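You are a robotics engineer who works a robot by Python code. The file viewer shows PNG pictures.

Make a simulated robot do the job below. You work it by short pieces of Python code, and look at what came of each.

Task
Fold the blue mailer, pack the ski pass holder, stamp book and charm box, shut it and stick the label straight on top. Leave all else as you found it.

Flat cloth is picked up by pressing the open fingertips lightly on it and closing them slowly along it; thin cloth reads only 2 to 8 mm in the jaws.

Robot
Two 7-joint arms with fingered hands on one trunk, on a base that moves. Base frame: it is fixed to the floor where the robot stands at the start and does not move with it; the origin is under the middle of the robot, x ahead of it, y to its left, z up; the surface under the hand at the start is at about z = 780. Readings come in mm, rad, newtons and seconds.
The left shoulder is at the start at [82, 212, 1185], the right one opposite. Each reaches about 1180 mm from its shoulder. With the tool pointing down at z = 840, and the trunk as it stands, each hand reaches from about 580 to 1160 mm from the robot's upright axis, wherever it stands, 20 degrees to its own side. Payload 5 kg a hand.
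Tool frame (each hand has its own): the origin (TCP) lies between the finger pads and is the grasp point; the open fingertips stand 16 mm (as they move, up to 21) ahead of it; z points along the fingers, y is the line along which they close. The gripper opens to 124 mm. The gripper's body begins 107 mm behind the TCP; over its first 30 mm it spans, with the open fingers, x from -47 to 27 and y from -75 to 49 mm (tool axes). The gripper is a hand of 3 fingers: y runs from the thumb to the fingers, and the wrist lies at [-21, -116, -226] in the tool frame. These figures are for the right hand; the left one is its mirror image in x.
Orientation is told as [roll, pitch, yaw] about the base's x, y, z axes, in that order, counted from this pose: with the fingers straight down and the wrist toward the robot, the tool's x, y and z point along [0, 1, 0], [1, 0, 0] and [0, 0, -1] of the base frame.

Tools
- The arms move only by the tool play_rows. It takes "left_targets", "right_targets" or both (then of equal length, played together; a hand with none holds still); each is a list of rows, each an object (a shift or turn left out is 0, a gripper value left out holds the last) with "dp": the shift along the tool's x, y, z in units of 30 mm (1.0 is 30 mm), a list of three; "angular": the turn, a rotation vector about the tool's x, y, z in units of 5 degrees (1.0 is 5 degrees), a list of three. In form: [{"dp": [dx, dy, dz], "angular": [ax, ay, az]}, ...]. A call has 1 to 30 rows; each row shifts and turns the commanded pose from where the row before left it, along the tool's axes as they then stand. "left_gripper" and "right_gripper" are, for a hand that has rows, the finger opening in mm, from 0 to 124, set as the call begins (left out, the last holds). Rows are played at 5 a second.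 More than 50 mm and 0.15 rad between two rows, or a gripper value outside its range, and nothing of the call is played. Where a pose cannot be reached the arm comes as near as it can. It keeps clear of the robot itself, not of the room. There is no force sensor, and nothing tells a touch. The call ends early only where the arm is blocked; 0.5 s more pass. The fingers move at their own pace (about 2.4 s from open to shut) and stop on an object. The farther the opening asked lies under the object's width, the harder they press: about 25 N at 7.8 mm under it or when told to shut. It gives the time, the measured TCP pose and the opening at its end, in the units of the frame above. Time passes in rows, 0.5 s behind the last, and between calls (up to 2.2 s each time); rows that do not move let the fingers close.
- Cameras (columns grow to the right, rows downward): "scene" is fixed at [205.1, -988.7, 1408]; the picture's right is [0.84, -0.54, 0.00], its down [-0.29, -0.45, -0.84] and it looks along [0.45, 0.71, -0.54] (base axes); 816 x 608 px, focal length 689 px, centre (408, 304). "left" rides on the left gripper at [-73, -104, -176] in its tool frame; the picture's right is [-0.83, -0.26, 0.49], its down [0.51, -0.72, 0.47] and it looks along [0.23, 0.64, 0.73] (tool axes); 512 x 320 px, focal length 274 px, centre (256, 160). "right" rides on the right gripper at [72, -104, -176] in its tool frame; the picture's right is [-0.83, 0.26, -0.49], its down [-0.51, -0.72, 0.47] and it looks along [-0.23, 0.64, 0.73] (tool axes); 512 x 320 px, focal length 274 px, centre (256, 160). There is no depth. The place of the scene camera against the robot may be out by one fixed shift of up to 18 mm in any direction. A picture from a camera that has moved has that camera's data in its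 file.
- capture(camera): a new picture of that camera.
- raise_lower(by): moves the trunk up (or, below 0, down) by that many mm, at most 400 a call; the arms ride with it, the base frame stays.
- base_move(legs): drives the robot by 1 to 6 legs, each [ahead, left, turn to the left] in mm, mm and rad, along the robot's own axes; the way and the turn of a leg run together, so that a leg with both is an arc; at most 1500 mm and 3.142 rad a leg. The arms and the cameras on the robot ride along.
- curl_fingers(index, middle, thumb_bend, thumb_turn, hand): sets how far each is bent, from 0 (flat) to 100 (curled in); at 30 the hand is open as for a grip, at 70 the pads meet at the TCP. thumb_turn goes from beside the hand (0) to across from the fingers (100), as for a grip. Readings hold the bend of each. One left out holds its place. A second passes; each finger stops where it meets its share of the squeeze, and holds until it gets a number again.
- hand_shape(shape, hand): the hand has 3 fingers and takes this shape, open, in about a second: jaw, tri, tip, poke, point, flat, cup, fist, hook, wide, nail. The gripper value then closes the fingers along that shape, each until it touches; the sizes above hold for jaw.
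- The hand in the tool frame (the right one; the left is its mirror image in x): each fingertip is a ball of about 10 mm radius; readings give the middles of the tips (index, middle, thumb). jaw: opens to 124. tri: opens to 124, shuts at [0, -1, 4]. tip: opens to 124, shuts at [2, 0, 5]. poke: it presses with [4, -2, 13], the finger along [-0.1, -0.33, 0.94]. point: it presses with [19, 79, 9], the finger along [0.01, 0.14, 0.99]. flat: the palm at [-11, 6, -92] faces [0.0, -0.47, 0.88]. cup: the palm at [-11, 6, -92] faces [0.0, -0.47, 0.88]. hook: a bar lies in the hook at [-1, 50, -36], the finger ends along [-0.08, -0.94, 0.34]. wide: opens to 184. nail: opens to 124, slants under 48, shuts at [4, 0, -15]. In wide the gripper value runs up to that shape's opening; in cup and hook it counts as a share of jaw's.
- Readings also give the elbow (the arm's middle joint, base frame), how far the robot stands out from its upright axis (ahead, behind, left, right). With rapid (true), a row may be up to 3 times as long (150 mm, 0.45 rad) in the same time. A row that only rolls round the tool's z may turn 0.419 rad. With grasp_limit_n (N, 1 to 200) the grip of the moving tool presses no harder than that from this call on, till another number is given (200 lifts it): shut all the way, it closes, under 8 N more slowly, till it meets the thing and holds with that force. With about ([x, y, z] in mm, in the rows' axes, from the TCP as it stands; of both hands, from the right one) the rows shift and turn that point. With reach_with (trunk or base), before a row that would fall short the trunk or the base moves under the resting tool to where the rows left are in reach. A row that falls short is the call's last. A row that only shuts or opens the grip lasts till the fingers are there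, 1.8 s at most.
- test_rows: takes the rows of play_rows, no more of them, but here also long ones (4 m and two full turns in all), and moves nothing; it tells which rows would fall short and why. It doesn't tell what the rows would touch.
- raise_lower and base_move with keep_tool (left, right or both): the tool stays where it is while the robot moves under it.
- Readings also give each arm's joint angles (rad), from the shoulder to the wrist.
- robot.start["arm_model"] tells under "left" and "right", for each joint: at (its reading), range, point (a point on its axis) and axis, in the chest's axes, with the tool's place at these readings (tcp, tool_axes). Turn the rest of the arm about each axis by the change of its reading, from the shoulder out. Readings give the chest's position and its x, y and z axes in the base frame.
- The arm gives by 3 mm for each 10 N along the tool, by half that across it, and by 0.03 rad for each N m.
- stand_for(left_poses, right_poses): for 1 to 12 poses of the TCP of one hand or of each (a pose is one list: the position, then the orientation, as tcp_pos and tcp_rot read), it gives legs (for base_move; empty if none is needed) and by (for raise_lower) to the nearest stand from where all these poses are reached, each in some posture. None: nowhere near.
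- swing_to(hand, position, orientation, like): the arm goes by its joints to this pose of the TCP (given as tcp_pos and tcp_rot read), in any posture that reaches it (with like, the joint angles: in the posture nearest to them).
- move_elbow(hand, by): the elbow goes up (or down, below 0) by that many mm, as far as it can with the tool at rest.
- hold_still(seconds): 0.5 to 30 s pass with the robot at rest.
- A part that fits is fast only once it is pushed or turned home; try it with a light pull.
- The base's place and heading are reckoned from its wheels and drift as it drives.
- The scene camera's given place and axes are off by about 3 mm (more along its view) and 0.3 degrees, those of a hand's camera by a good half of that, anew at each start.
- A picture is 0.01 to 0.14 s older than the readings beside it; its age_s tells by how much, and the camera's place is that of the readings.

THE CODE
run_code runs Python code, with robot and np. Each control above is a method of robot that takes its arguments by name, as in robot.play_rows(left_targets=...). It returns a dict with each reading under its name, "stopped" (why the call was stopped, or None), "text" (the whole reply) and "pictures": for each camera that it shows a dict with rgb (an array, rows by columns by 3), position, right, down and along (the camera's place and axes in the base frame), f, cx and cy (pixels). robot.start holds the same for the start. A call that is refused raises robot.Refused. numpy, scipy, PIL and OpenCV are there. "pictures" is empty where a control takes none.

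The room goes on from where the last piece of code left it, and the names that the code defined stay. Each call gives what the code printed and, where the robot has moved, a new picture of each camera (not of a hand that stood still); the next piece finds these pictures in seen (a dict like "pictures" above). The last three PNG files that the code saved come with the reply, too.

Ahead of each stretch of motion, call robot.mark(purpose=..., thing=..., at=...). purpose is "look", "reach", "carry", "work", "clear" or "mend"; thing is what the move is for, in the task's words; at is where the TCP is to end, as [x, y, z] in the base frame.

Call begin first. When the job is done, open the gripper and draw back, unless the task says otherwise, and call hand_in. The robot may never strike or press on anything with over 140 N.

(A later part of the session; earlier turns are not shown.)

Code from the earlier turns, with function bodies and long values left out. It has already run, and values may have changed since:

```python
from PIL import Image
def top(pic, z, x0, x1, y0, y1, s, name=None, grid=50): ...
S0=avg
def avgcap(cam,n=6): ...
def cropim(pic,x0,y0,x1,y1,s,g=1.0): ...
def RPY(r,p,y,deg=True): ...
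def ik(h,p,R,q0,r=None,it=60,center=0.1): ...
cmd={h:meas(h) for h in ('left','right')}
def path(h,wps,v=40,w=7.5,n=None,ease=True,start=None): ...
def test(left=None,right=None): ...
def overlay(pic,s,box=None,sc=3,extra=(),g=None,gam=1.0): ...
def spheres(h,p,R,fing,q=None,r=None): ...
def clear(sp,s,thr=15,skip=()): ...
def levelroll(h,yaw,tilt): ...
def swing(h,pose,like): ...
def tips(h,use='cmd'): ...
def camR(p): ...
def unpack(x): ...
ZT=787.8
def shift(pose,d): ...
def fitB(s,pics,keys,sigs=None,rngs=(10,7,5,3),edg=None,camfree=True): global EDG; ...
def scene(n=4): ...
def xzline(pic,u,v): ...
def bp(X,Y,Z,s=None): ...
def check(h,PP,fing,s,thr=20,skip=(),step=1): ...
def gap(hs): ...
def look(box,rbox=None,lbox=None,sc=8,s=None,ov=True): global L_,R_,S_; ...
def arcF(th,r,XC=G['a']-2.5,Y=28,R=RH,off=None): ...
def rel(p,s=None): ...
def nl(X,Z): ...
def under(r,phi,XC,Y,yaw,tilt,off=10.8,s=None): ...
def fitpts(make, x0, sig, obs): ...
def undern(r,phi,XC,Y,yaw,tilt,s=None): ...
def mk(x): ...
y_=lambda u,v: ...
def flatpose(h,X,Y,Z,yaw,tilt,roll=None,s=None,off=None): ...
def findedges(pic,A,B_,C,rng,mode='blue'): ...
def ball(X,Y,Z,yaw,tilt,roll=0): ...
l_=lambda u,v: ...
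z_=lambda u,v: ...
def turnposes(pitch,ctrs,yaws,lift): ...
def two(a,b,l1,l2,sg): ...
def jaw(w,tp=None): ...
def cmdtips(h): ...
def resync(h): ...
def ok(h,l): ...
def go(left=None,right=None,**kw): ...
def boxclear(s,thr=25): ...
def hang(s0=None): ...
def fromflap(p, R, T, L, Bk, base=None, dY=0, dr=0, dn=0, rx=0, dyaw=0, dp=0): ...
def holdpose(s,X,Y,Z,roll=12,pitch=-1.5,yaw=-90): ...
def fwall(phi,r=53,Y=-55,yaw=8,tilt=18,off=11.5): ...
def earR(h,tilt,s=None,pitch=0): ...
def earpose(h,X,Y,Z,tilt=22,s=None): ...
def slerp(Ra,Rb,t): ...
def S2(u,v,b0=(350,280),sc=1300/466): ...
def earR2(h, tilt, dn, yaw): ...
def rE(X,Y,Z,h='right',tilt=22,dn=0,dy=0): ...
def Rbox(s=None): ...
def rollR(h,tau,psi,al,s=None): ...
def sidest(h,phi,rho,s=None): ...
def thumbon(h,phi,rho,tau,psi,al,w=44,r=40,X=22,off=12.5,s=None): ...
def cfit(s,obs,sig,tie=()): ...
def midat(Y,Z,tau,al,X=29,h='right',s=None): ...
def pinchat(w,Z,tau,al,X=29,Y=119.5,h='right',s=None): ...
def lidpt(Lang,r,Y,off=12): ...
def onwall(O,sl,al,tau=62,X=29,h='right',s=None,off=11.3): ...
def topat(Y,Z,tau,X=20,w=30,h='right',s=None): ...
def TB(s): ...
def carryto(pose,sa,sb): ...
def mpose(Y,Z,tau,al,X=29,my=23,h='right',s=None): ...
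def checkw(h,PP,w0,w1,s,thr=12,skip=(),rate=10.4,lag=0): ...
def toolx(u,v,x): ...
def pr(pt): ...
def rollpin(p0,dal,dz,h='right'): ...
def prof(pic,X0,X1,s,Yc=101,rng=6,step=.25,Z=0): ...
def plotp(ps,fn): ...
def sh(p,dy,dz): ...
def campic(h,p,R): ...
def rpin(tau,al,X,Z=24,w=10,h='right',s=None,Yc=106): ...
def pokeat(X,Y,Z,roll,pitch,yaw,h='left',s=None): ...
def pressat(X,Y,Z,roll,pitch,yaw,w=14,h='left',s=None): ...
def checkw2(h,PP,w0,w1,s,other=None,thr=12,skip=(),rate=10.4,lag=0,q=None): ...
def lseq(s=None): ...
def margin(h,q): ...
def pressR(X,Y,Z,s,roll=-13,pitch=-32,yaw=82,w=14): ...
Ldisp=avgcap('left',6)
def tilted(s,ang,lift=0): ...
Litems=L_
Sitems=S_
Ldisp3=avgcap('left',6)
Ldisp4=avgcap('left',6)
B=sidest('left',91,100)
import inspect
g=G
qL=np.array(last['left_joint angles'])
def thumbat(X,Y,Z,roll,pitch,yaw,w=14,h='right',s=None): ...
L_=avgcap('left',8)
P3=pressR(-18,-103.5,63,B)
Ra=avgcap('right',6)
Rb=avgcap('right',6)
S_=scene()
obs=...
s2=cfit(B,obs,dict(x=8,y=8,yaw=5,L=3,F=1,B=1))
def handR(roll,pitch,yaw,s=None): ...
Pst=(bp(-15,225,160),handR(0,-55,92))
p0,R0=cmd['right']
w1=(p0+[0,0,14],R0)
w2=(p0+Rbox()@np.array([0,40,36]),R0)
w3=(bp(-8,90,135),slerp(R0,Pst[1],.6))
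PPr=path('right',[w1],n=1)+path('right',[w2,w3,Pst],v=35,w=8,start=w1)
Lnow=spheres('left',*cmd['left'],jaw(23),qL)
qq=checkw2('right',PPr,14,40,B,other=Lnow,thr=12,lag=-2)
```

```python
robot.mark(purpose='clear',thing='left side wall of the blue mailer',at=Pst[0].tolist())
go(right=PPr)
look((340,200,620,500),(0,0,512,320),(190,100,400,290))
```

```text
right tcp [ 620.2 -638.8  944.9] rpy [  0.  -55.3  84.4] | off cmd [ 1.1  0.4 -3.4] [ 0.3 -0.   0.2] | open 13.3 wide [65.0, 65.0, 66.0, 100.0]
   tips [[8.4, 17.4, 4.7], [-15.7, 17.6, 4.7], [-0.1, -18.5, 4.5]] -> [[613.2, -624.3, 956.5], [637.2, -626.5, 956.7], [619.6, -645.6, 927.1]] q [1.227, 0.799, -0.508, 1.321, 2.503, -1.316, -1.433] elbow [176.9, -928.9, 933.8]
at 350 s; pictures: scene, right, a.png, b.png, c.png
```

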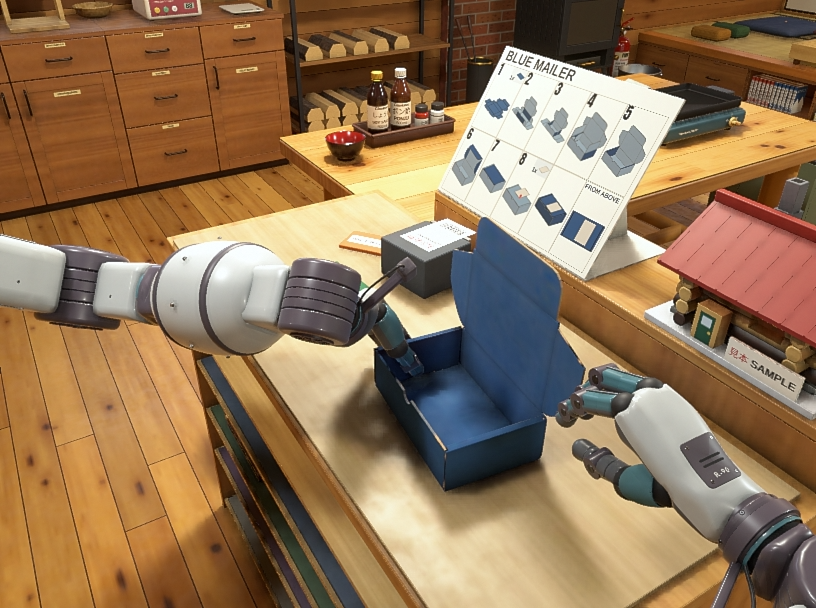

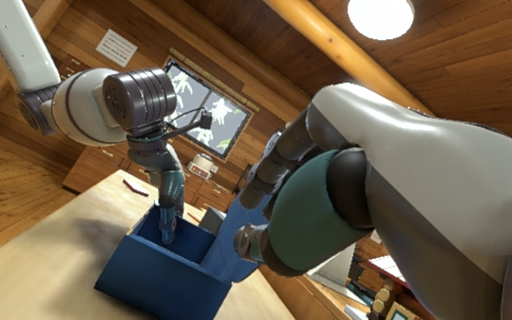

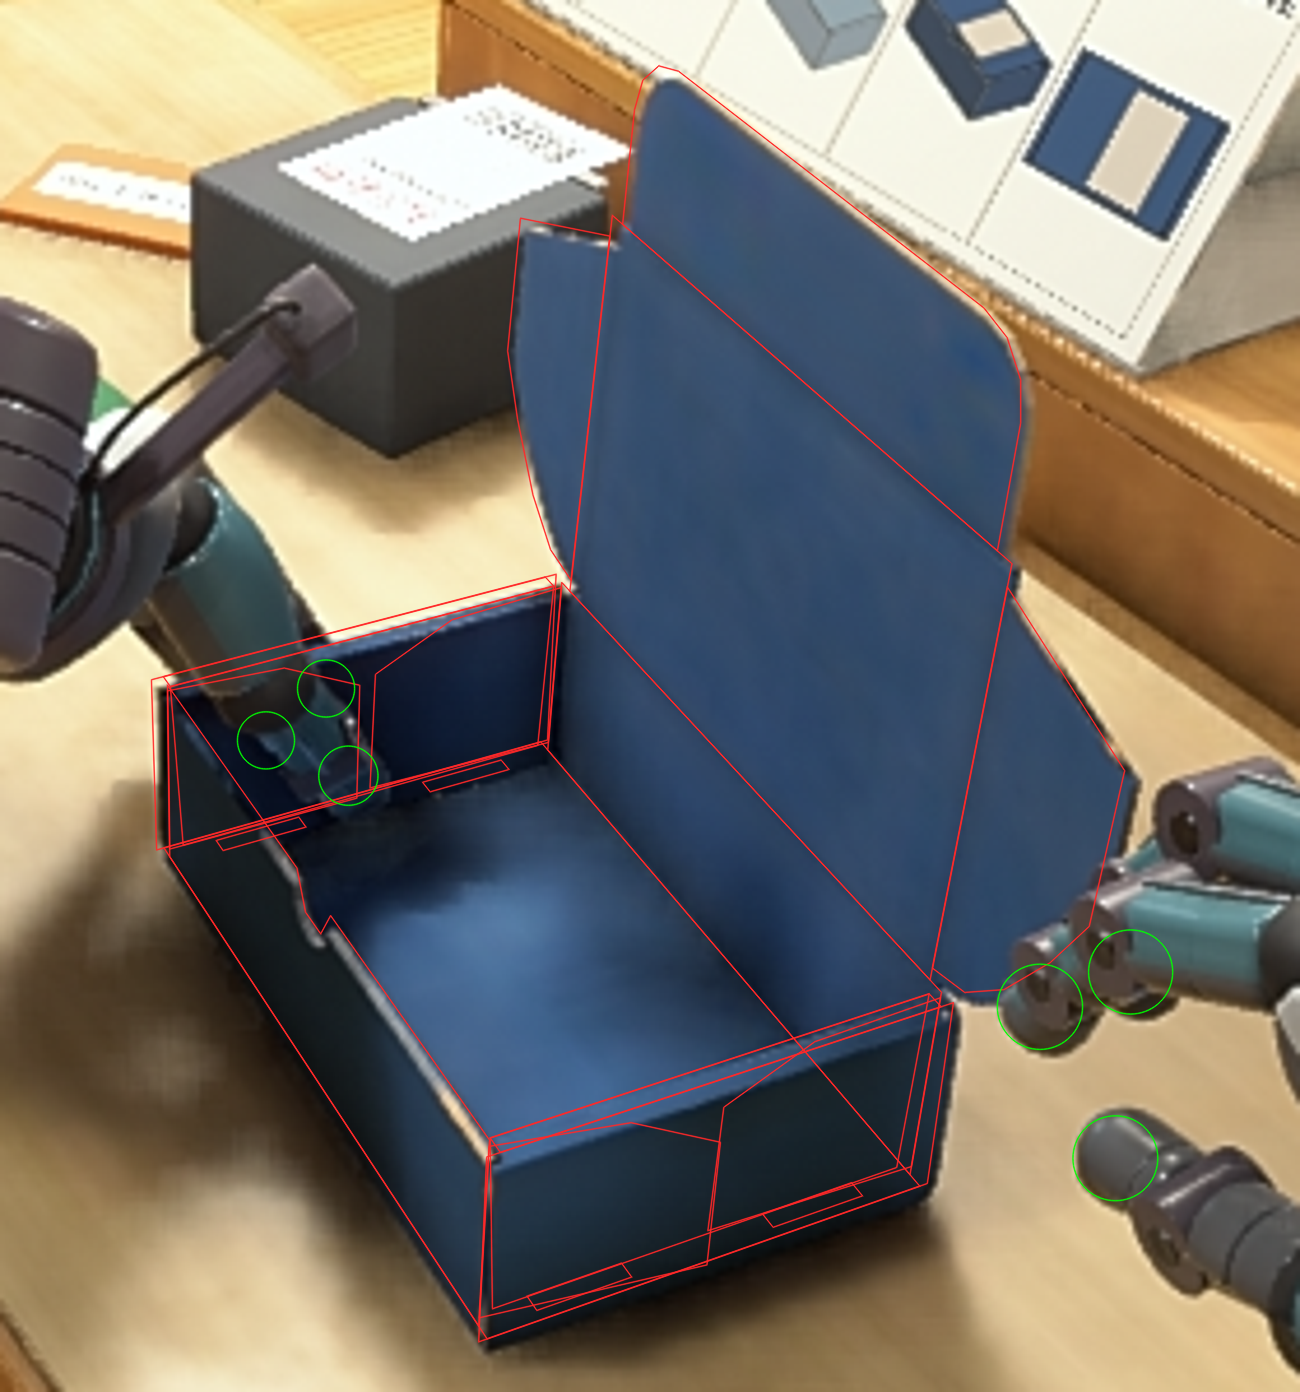

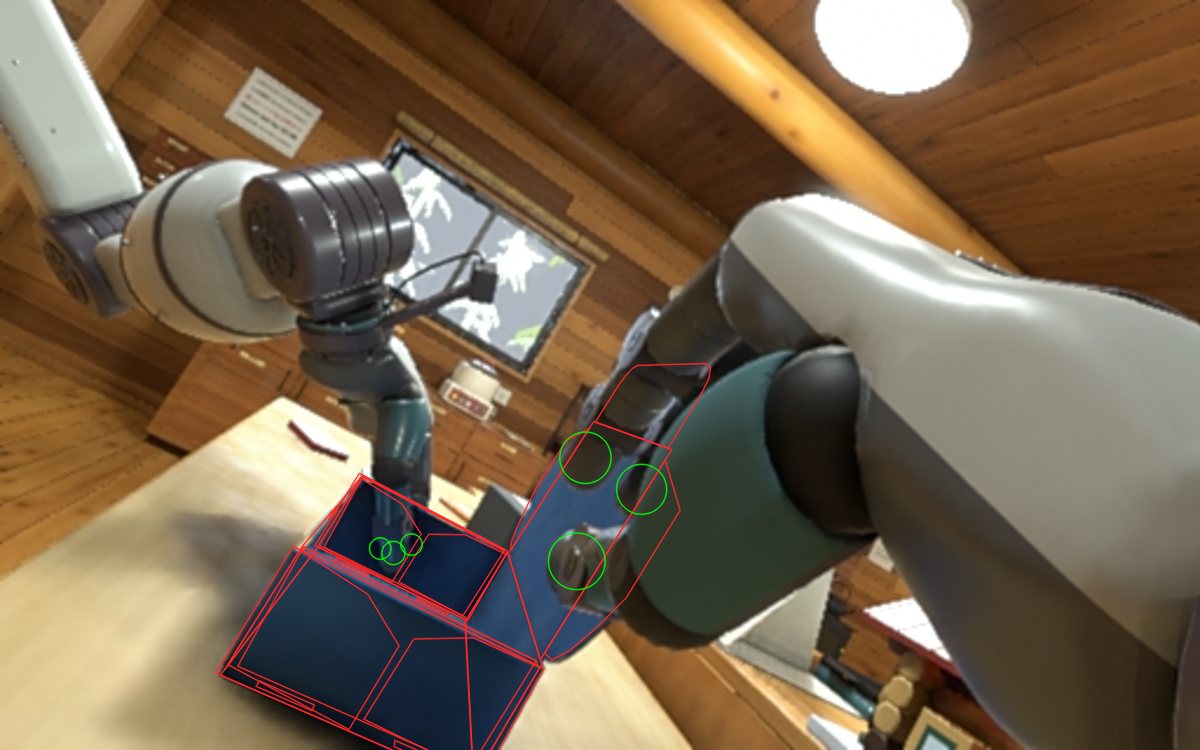

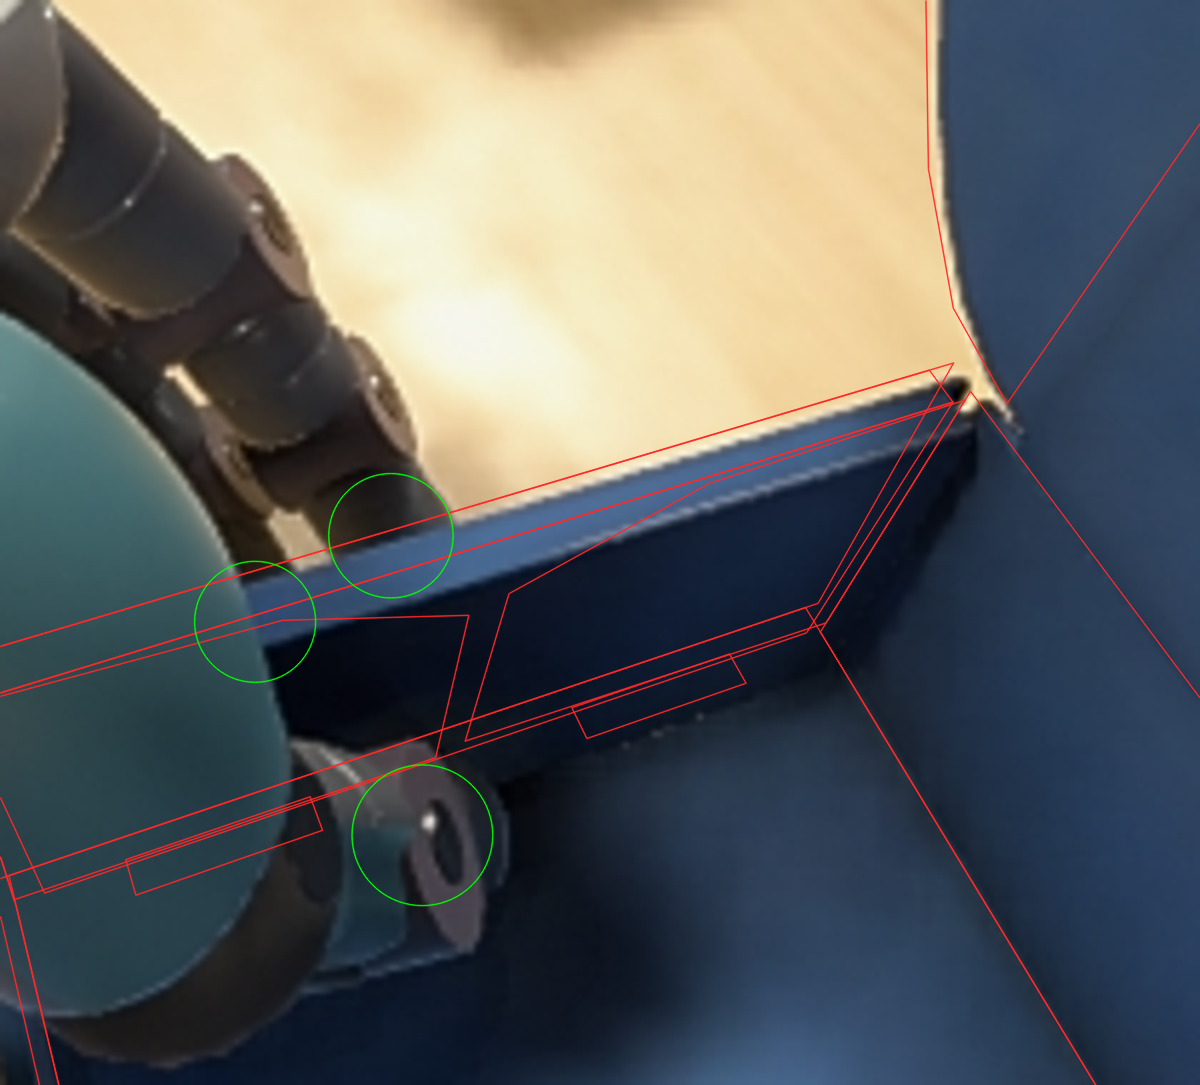

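```python
obs=[(S_,(340,200),1300/280,[('L',g['ld'],g['lw'],1018,570),('L',g['ld'],-g['lw'],615,228),('W+',g['wl'],g['w2'],1137,778),('W-',g['wl'],g['w2'],522,228),('F',g['hf'],11,331,930),('F',g['hf'],g['bw'],490,1155),('O+',0,g['so'],485,1348),('O+',0,-g['so'],930,1196),('O+',g['ho'],-g['so'],956,1016),('O-',g['ho'],g['so'],160,690)]),
     (L_,(190,100),1200/210,[('O-',g['ho'],-g['so'],966,383)])]
s2=cfit(B,obs,dict(x=8,y=8,yaw=5,L=3,F=1,B=1))
B.update({k:s2[k] for k in('x','y','yaw','L','F','B')})
print([rel(t).round(1) for t in tips('left','meas')])
Lcur=avgcap('left',6)
ims=[top(p,797,480,880,-110,190,1.7) for p in (Litems,Lcur,S0 if False else Sitems)]
Image.fromarray(np.hstack(ims)).save('a.png')
ims=[top(p,797,480,880,-110,190,1.7) for p in (Ldisp,Ldisp3,Ldisp4)]
Image.fromarray(np.hstack(ims)).save('b.png')
overlay(L_,B,(190,100,400,290),5,[],gam=.6).save('c.png')
```

```text
{'x': 633.4, 'y': -418.2, 'yaw': -187.8, 'L': -1.1, 'F': 90.3, 'B': 88.3} err [0.7 1.3 1.1 0.9 0.7 0.4 1.7 1.1 1.3 1.6 0.6]
[array([   1.3, -131.9,   29.1]), array([  21.8, -132.5,   14.7]), array([ 13.4, -89.5,  28.2])]
at 350 s; pictures: a.png, b.png, c.png
```

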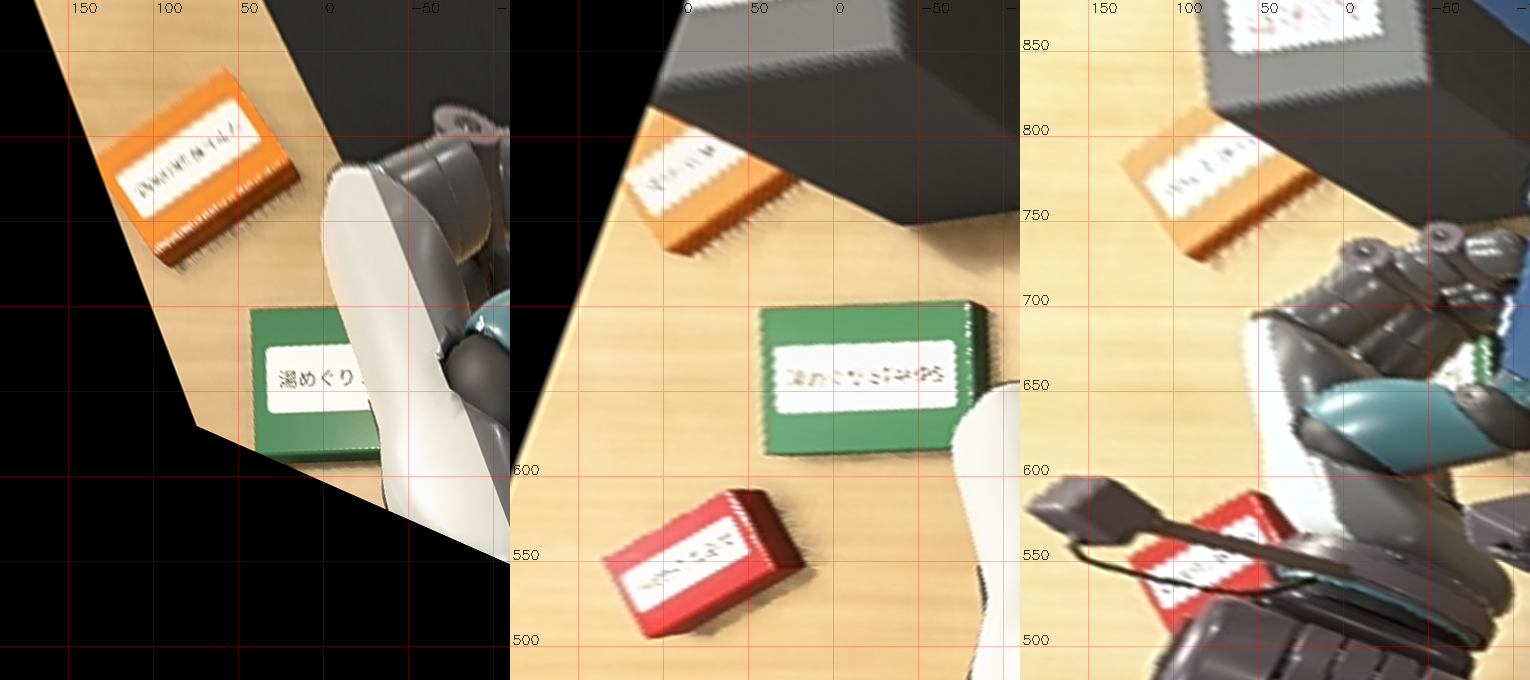

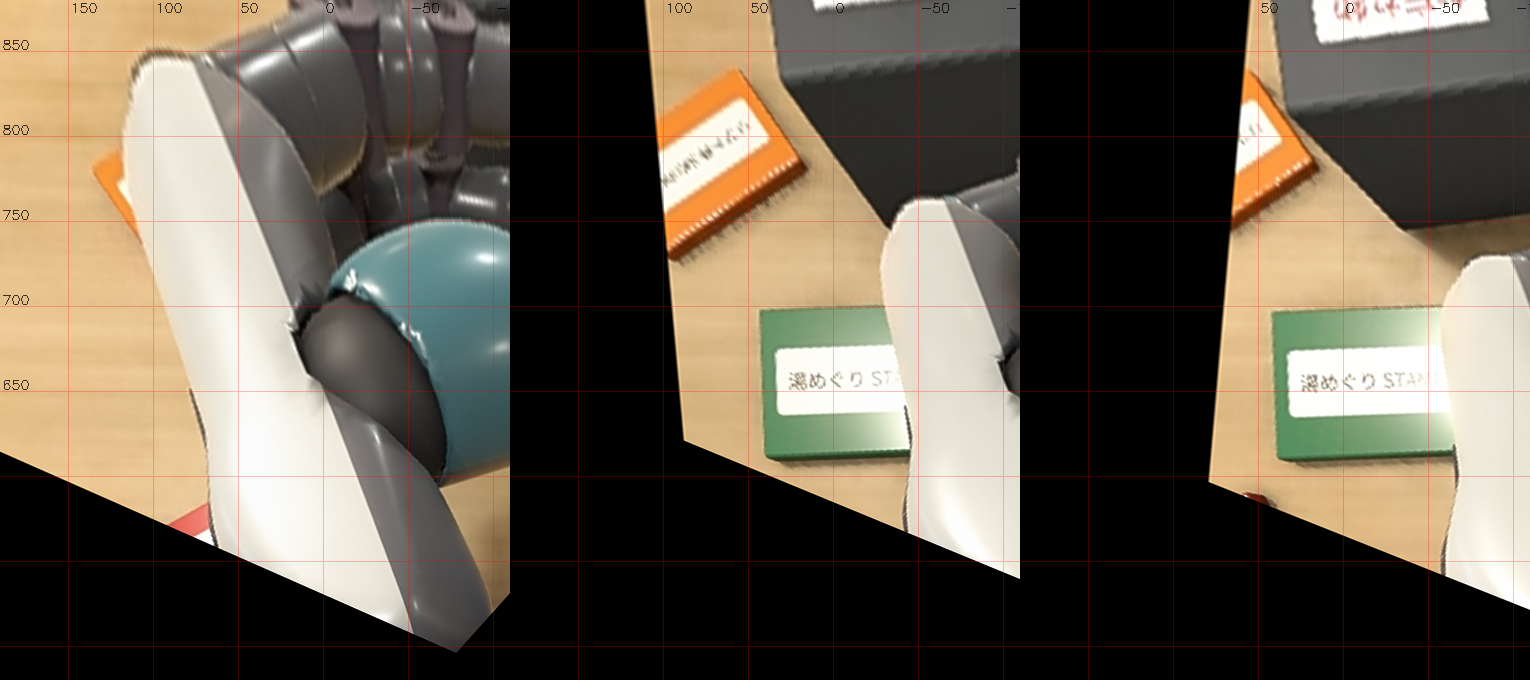

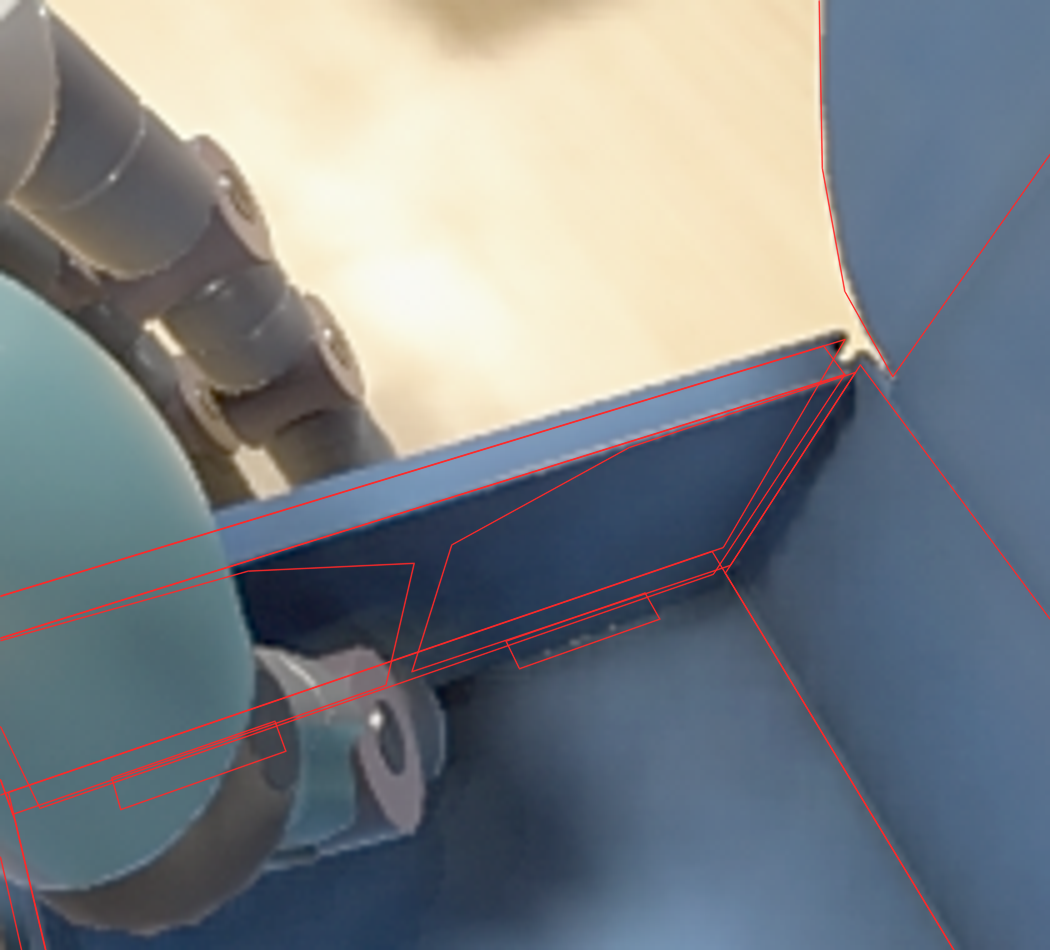

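```python
p0,R0=cmd['left'];Pc=(p0+Rbox()@np.array([0,7,4]),R0)
robot.mark(purpose='clear',thing='left side wall of the blue mailer',at=Pc[0].tolist())
La=L_
go(left=path('left',[Pc],n=2),lg=40)
print([rel(t).round(1) for t in tips('left','meas')])
look((360,300,520,420),None,(190,100,400,290))
```

```text
left tcp [ 632.2 -312.6  824.4] rpy [-33.    3.9  76.5] | off cmd [-1.   0.2  1.6] [ 0.1 -0.   0.1] | open 39.9 wide [57.0, 57.0, 57.0, 100.0]
   tips [[-8.9, 29.2, 4.7], [16.2, 29.6, 4.6], [0.3, -29.8, 3.1]] -> [[648.8, -286.6, 823.3], [628.1, -282.1, 809.7], [626.6, -342.0, 823.7]] q [1.358, 0.438, -1.035, 1.885, 0.119, -1.97, 2.402] elbow [273.2, 0.1, 892.7]
[array([   2.6, -132.5,   35. ]), array([  23.6, -134.1,   21.4]), array([ 17. , -74.6,  35.4])]
at 352 s; pictures: scene, left, a.png, c.png
```

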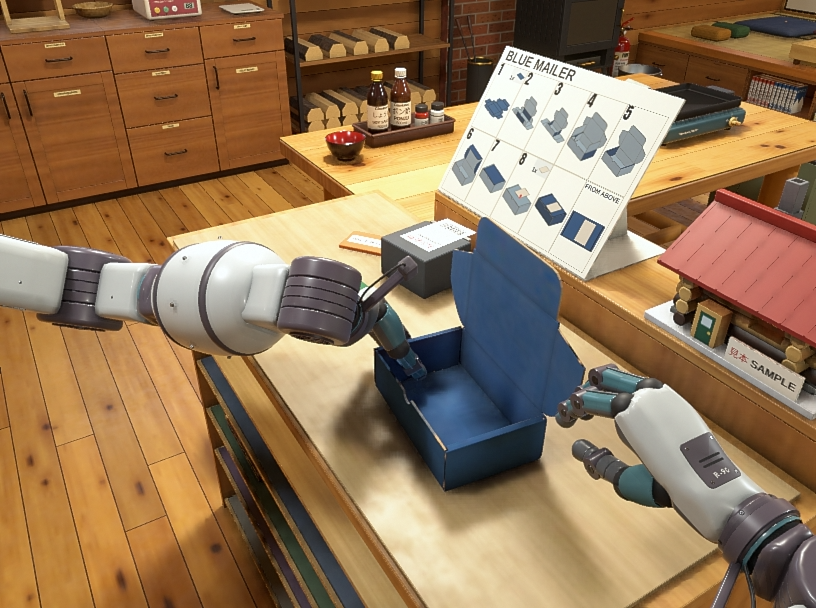

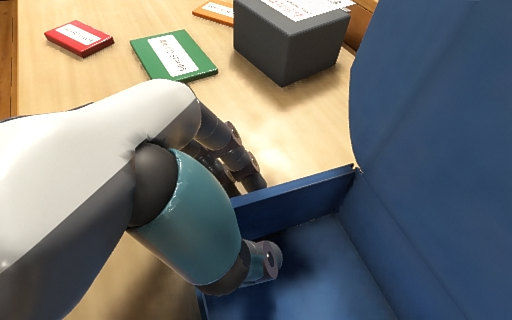

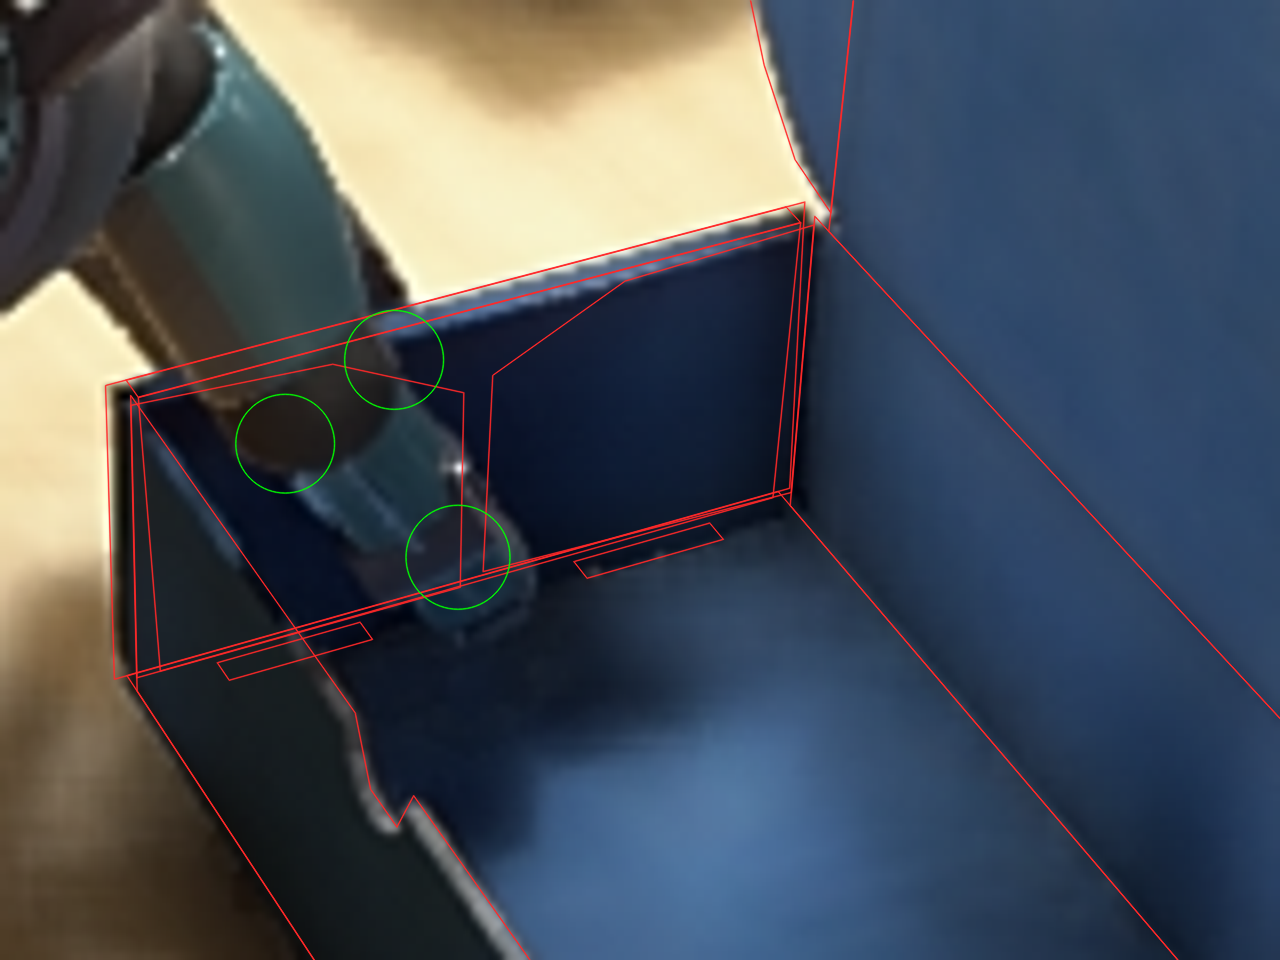

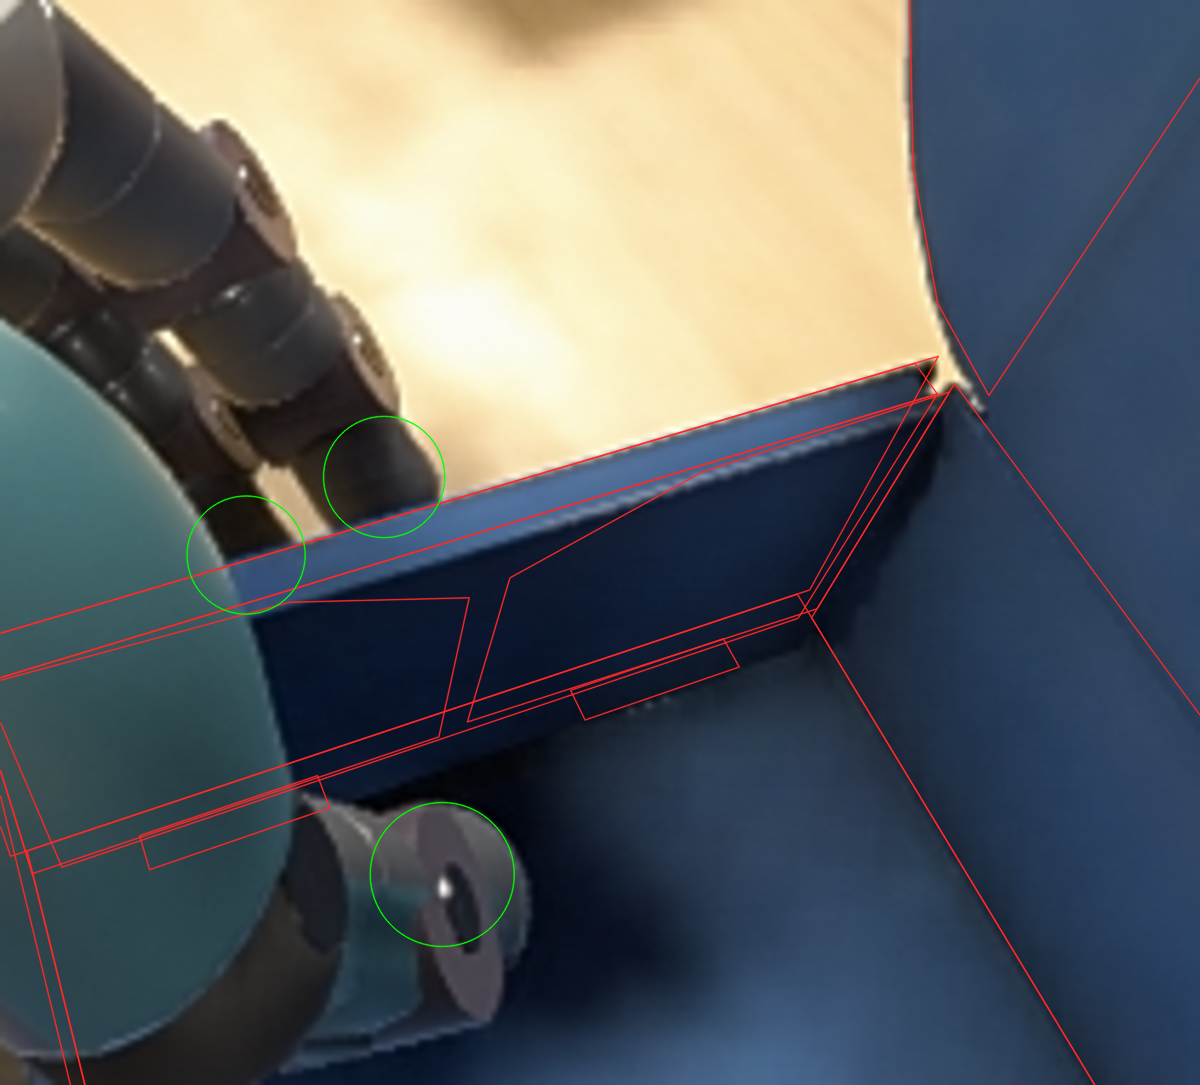

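```python
p0,R0=cmd['left']
PASS=dict(c=np.array([785,76.]),yaw=-57,l=93,w=66,t=8)
hov=(np.array([785,76,ZT+75]),RPY(0,0,-57))
w1=(p0+Rbox()@np.array([14,-8,66]),R0)
w2=(np.array([625,-200,925.]),RPY(-20,0,40))
w3=(np.array([700,0,915.]),RPY(-5,0,-25))
PPl=path('left',[w1],v=30,n=3)[:-1]+path('left',[w2,w3,hov],v=42,w=8,start=w1)
PPl=path('left',[w1,w2,w3,hov],v=40,w=8)
print(len(PPl))
qq=checkw2('left',PPl,40,112,B,thr=14,lag=0);print(qq.round(2))
test(left=PPl)
P_=(np.array([785,76,ZT+15]),RPY(0,0,-57));q,e=ik('left',*P_,qq,center=.02,it=50);print(q.round(2),e,clear(spheres('left',*P_,jaw(112),q),B,40))
```

```text
20
0 [ 628.6 -311.7  844.2] 50 12.9 {} 
1 [ 621.  -305.3  882.8] 61 40.5 {} 
2 [ 620.6 -293.2  899.4] 71 25.1 {} 
[ 1.8  0.7 -0.9  0.7  1.7 -1.3 -1.1]
left 20 every row is in reach
left fingertips at the last pose, as now bent (base frame): [[794.0, 46.0, 858.0], [815.0, 59.0, 858.0], [769.0, 101.0, 860.0]]
[ 1.7  0.7 -0.9  0.7  1.6 -1.3 -1.2] 2.4113714284661405e-13 {('index', 'mat'): 1.0, ('middle', 'mat'): 0.5, ('thumb', 'mat'): 2.0, ('index', 'table'): 8.8, ('middle', 'table'): 8.3, ('thumb', 'table'): 9.8, ('index', 'disp'): 15.0, ('middle', 'disp'): 21.4, ('palm', 'disp'): 37.7, ('index', 'pass'): -5.3, ('middle', 'pass'): -8.7, ('thumb', 'pass'): -7.2}
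at 352 s; pictures: scene
```

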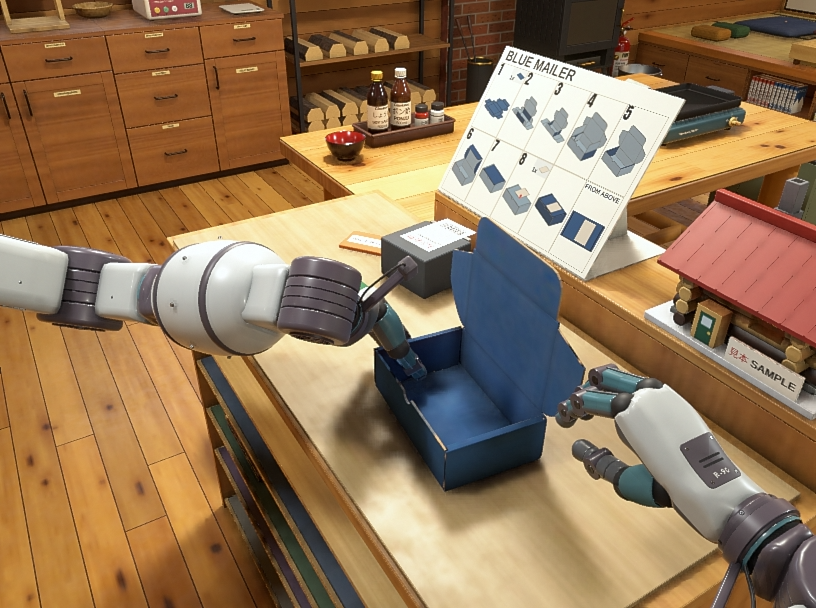

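```python
w1=(p0+Rbox()@np.array([14,-10,66]),RPY(-35,15,70))
w2=(np.array([625,-200,925.]),RPY(-24,8,36))
PPl=path('left',[w1,w2,w3,hov],v=36,w=8)
print(len(PPl))
qq=checkw2('left',PPl,40,112,B,thr=14,lag=0);print(qq.round(2))
robot.mark(purpose='reach',thing='ski pass holder',at=[785,76,ZT+15])
go(left=PPl,lg=114,grasp_limit_n=20)
S_=scene();L_=avgcap('left',6);Lp1=L_
ims=[top(p,797,700,880,-20,170,3.5) for p in (L_,Litems)]
Image.fromarray(np.hstack(ims)).save('a.png')
cropim(L_,0,0,512,320,2.5,1).save('b.png')
```

```text
20
[ 1.8  0.7 -0.9  0.7  1.7 -1.3 -1.1]
left tcp [785.2  76.2 861.2] rpy [ -0.1  -0.2 -57.1] | off cmd [ 0.2  0.2 -1.6] [-0.2  0.  -0.1] | open 114.4 wide [33.0, 33.0, 34.0, 98.0]
   tips [[-8.7, 67.2, 4.6], [15.3, 65.9, 5.2], [0.3, -68.2, 2.4]] -> [[814.4, 15.1, 856.8], [833.9, 29.2, 856.2], [748.4, 133.6, 858.6]] q [1.73, 0.682, -0.796, 0.714, 1.566, -1.381, -1.136] elbow [303.7, 105.8, 1064.0]
at 356 s; pictures: scene, left, a.png, b.png
```

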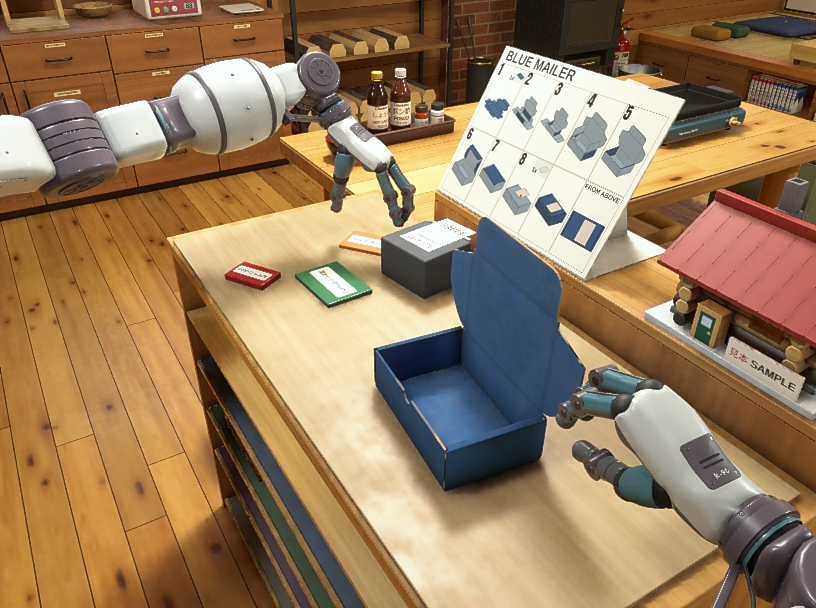

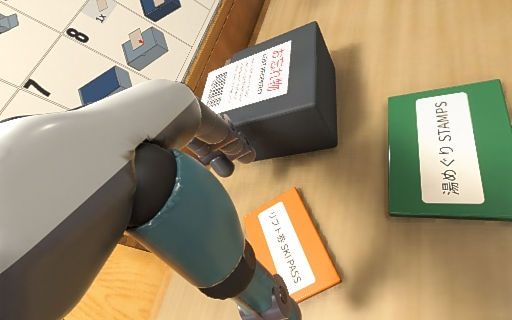

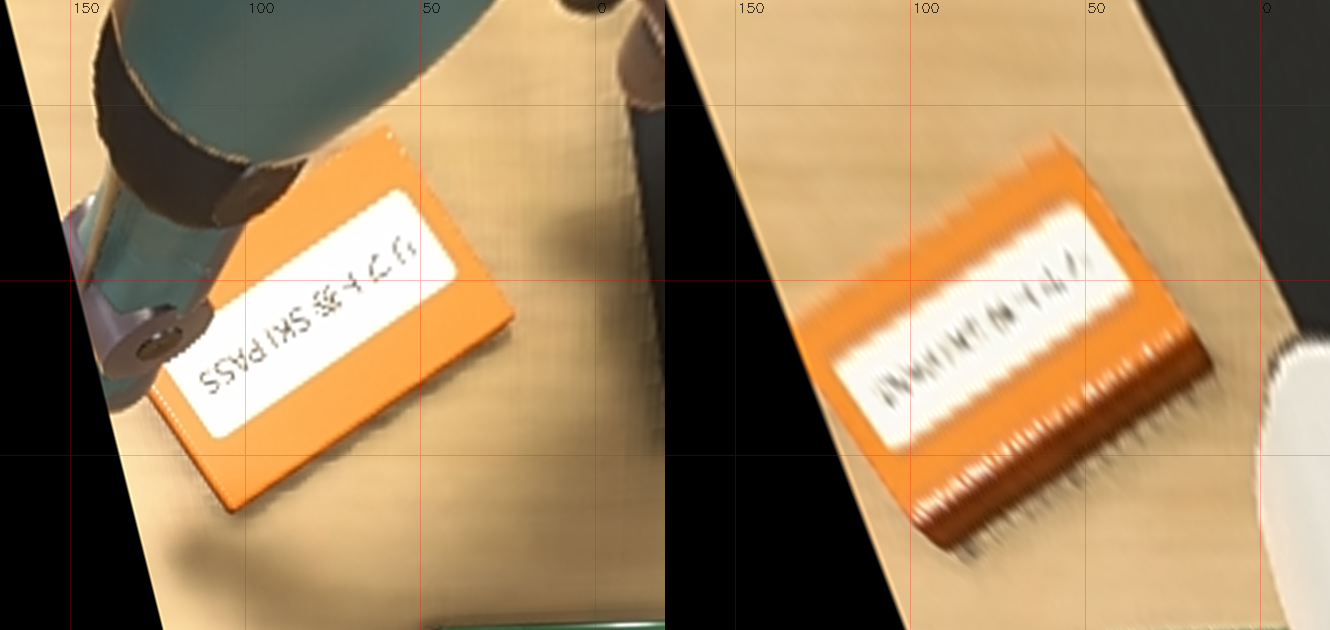

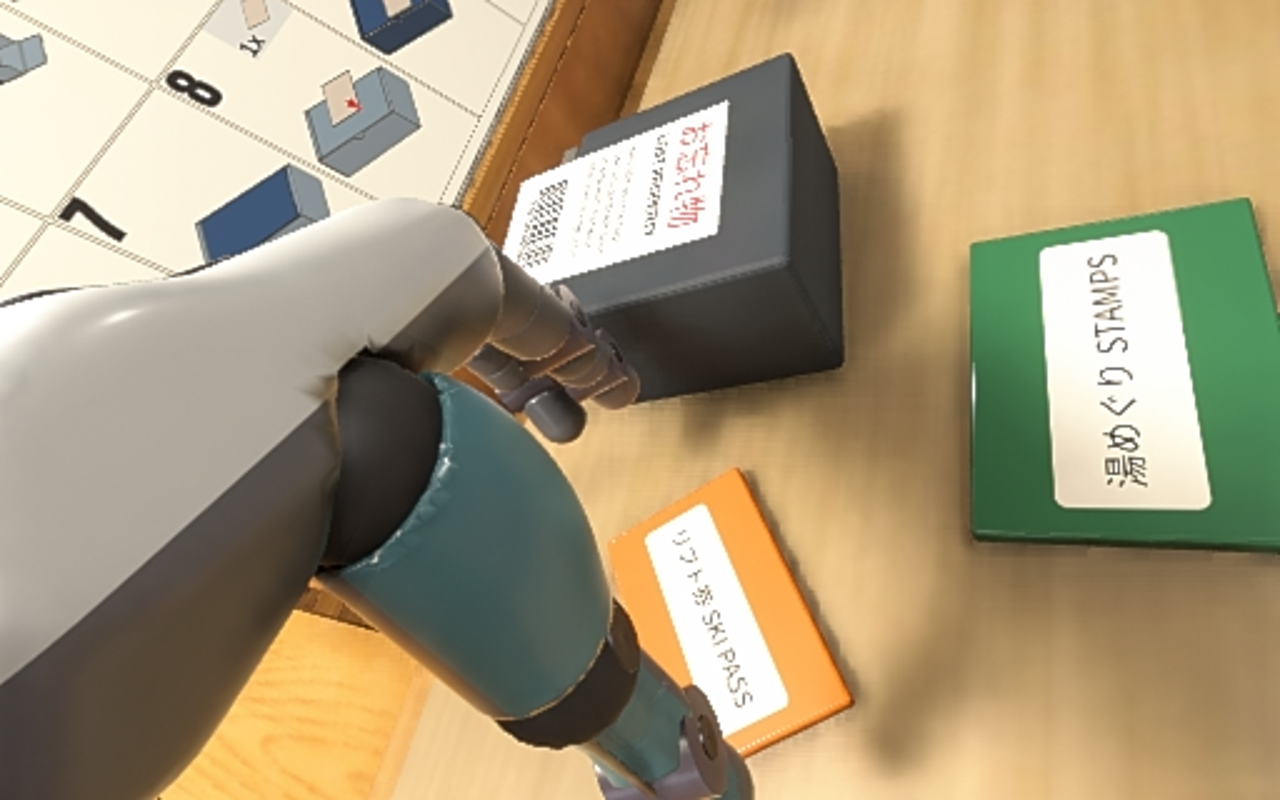

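```python
Pg=(np.array([788.3,81,ZT+15.3]),RPY(0,0.8,-55.5))
PPl=path('left',[(Pg[0]+[0,0,14],Pg[1])],v=25,n=2)+path('left',[Pg],n=2,start=(Pg[0]+[0,0,14],Pg[1]))
go(left=PPl)
go(left=[Pg]*2,lg=80,grasp_limit_n=14)
L_=avgcap('left',4)
overlay(L_,None,(150,100,400,320),5,[]).save('b.png')
```

```text
left tcp [787.8  82.2 804. ] rpy [  0.1   0.6 -55.7] | off cmd [-0.5  1.2  0.9] [-0.2 -0.2 -0.2] | open 114.1 wide [33.0, 33.0, 34.0, 98.0]
   tips [[-8.7, 67.2, 4.6], [15.4, 66.9, 4.9], [0.3, -68.2, 2.4]] -> [[818.5, 21.8, 798.7], [838.2, 35.7, 798.4], [749.6, 138.7, 802.3]] q [1.686, 0.648, -0.784, 0.637, 1.543, -1.321, -1.192] elbow [307.2, 94.0, 1044.3]
left tcp [787.7  82.3 804.3] rpy [  0.1   0.7 -55.7] | off cmd [-0.6  1.3  1.2] [-0.1 -0.1 -0.2] | open 92.0 wide [40.0, 40.0, 41.0, 99.0]
   tips [[-8.8, 55.7, 5.1], [14.4, 56.9, 5.1], [-0.3, -55.6, 3.7]] -> [[811.8, 31.4, 798.5], [831.6, 43.5, 798.5], [756.1, 128.1, 801.3]] q [1.686, 0.648, -0.784, 0.639, 1.541, -1.321, -1.189] elbow [307.2, 94.0, 1044.3]
at 359 s; pictures: scene, left, b.png
```

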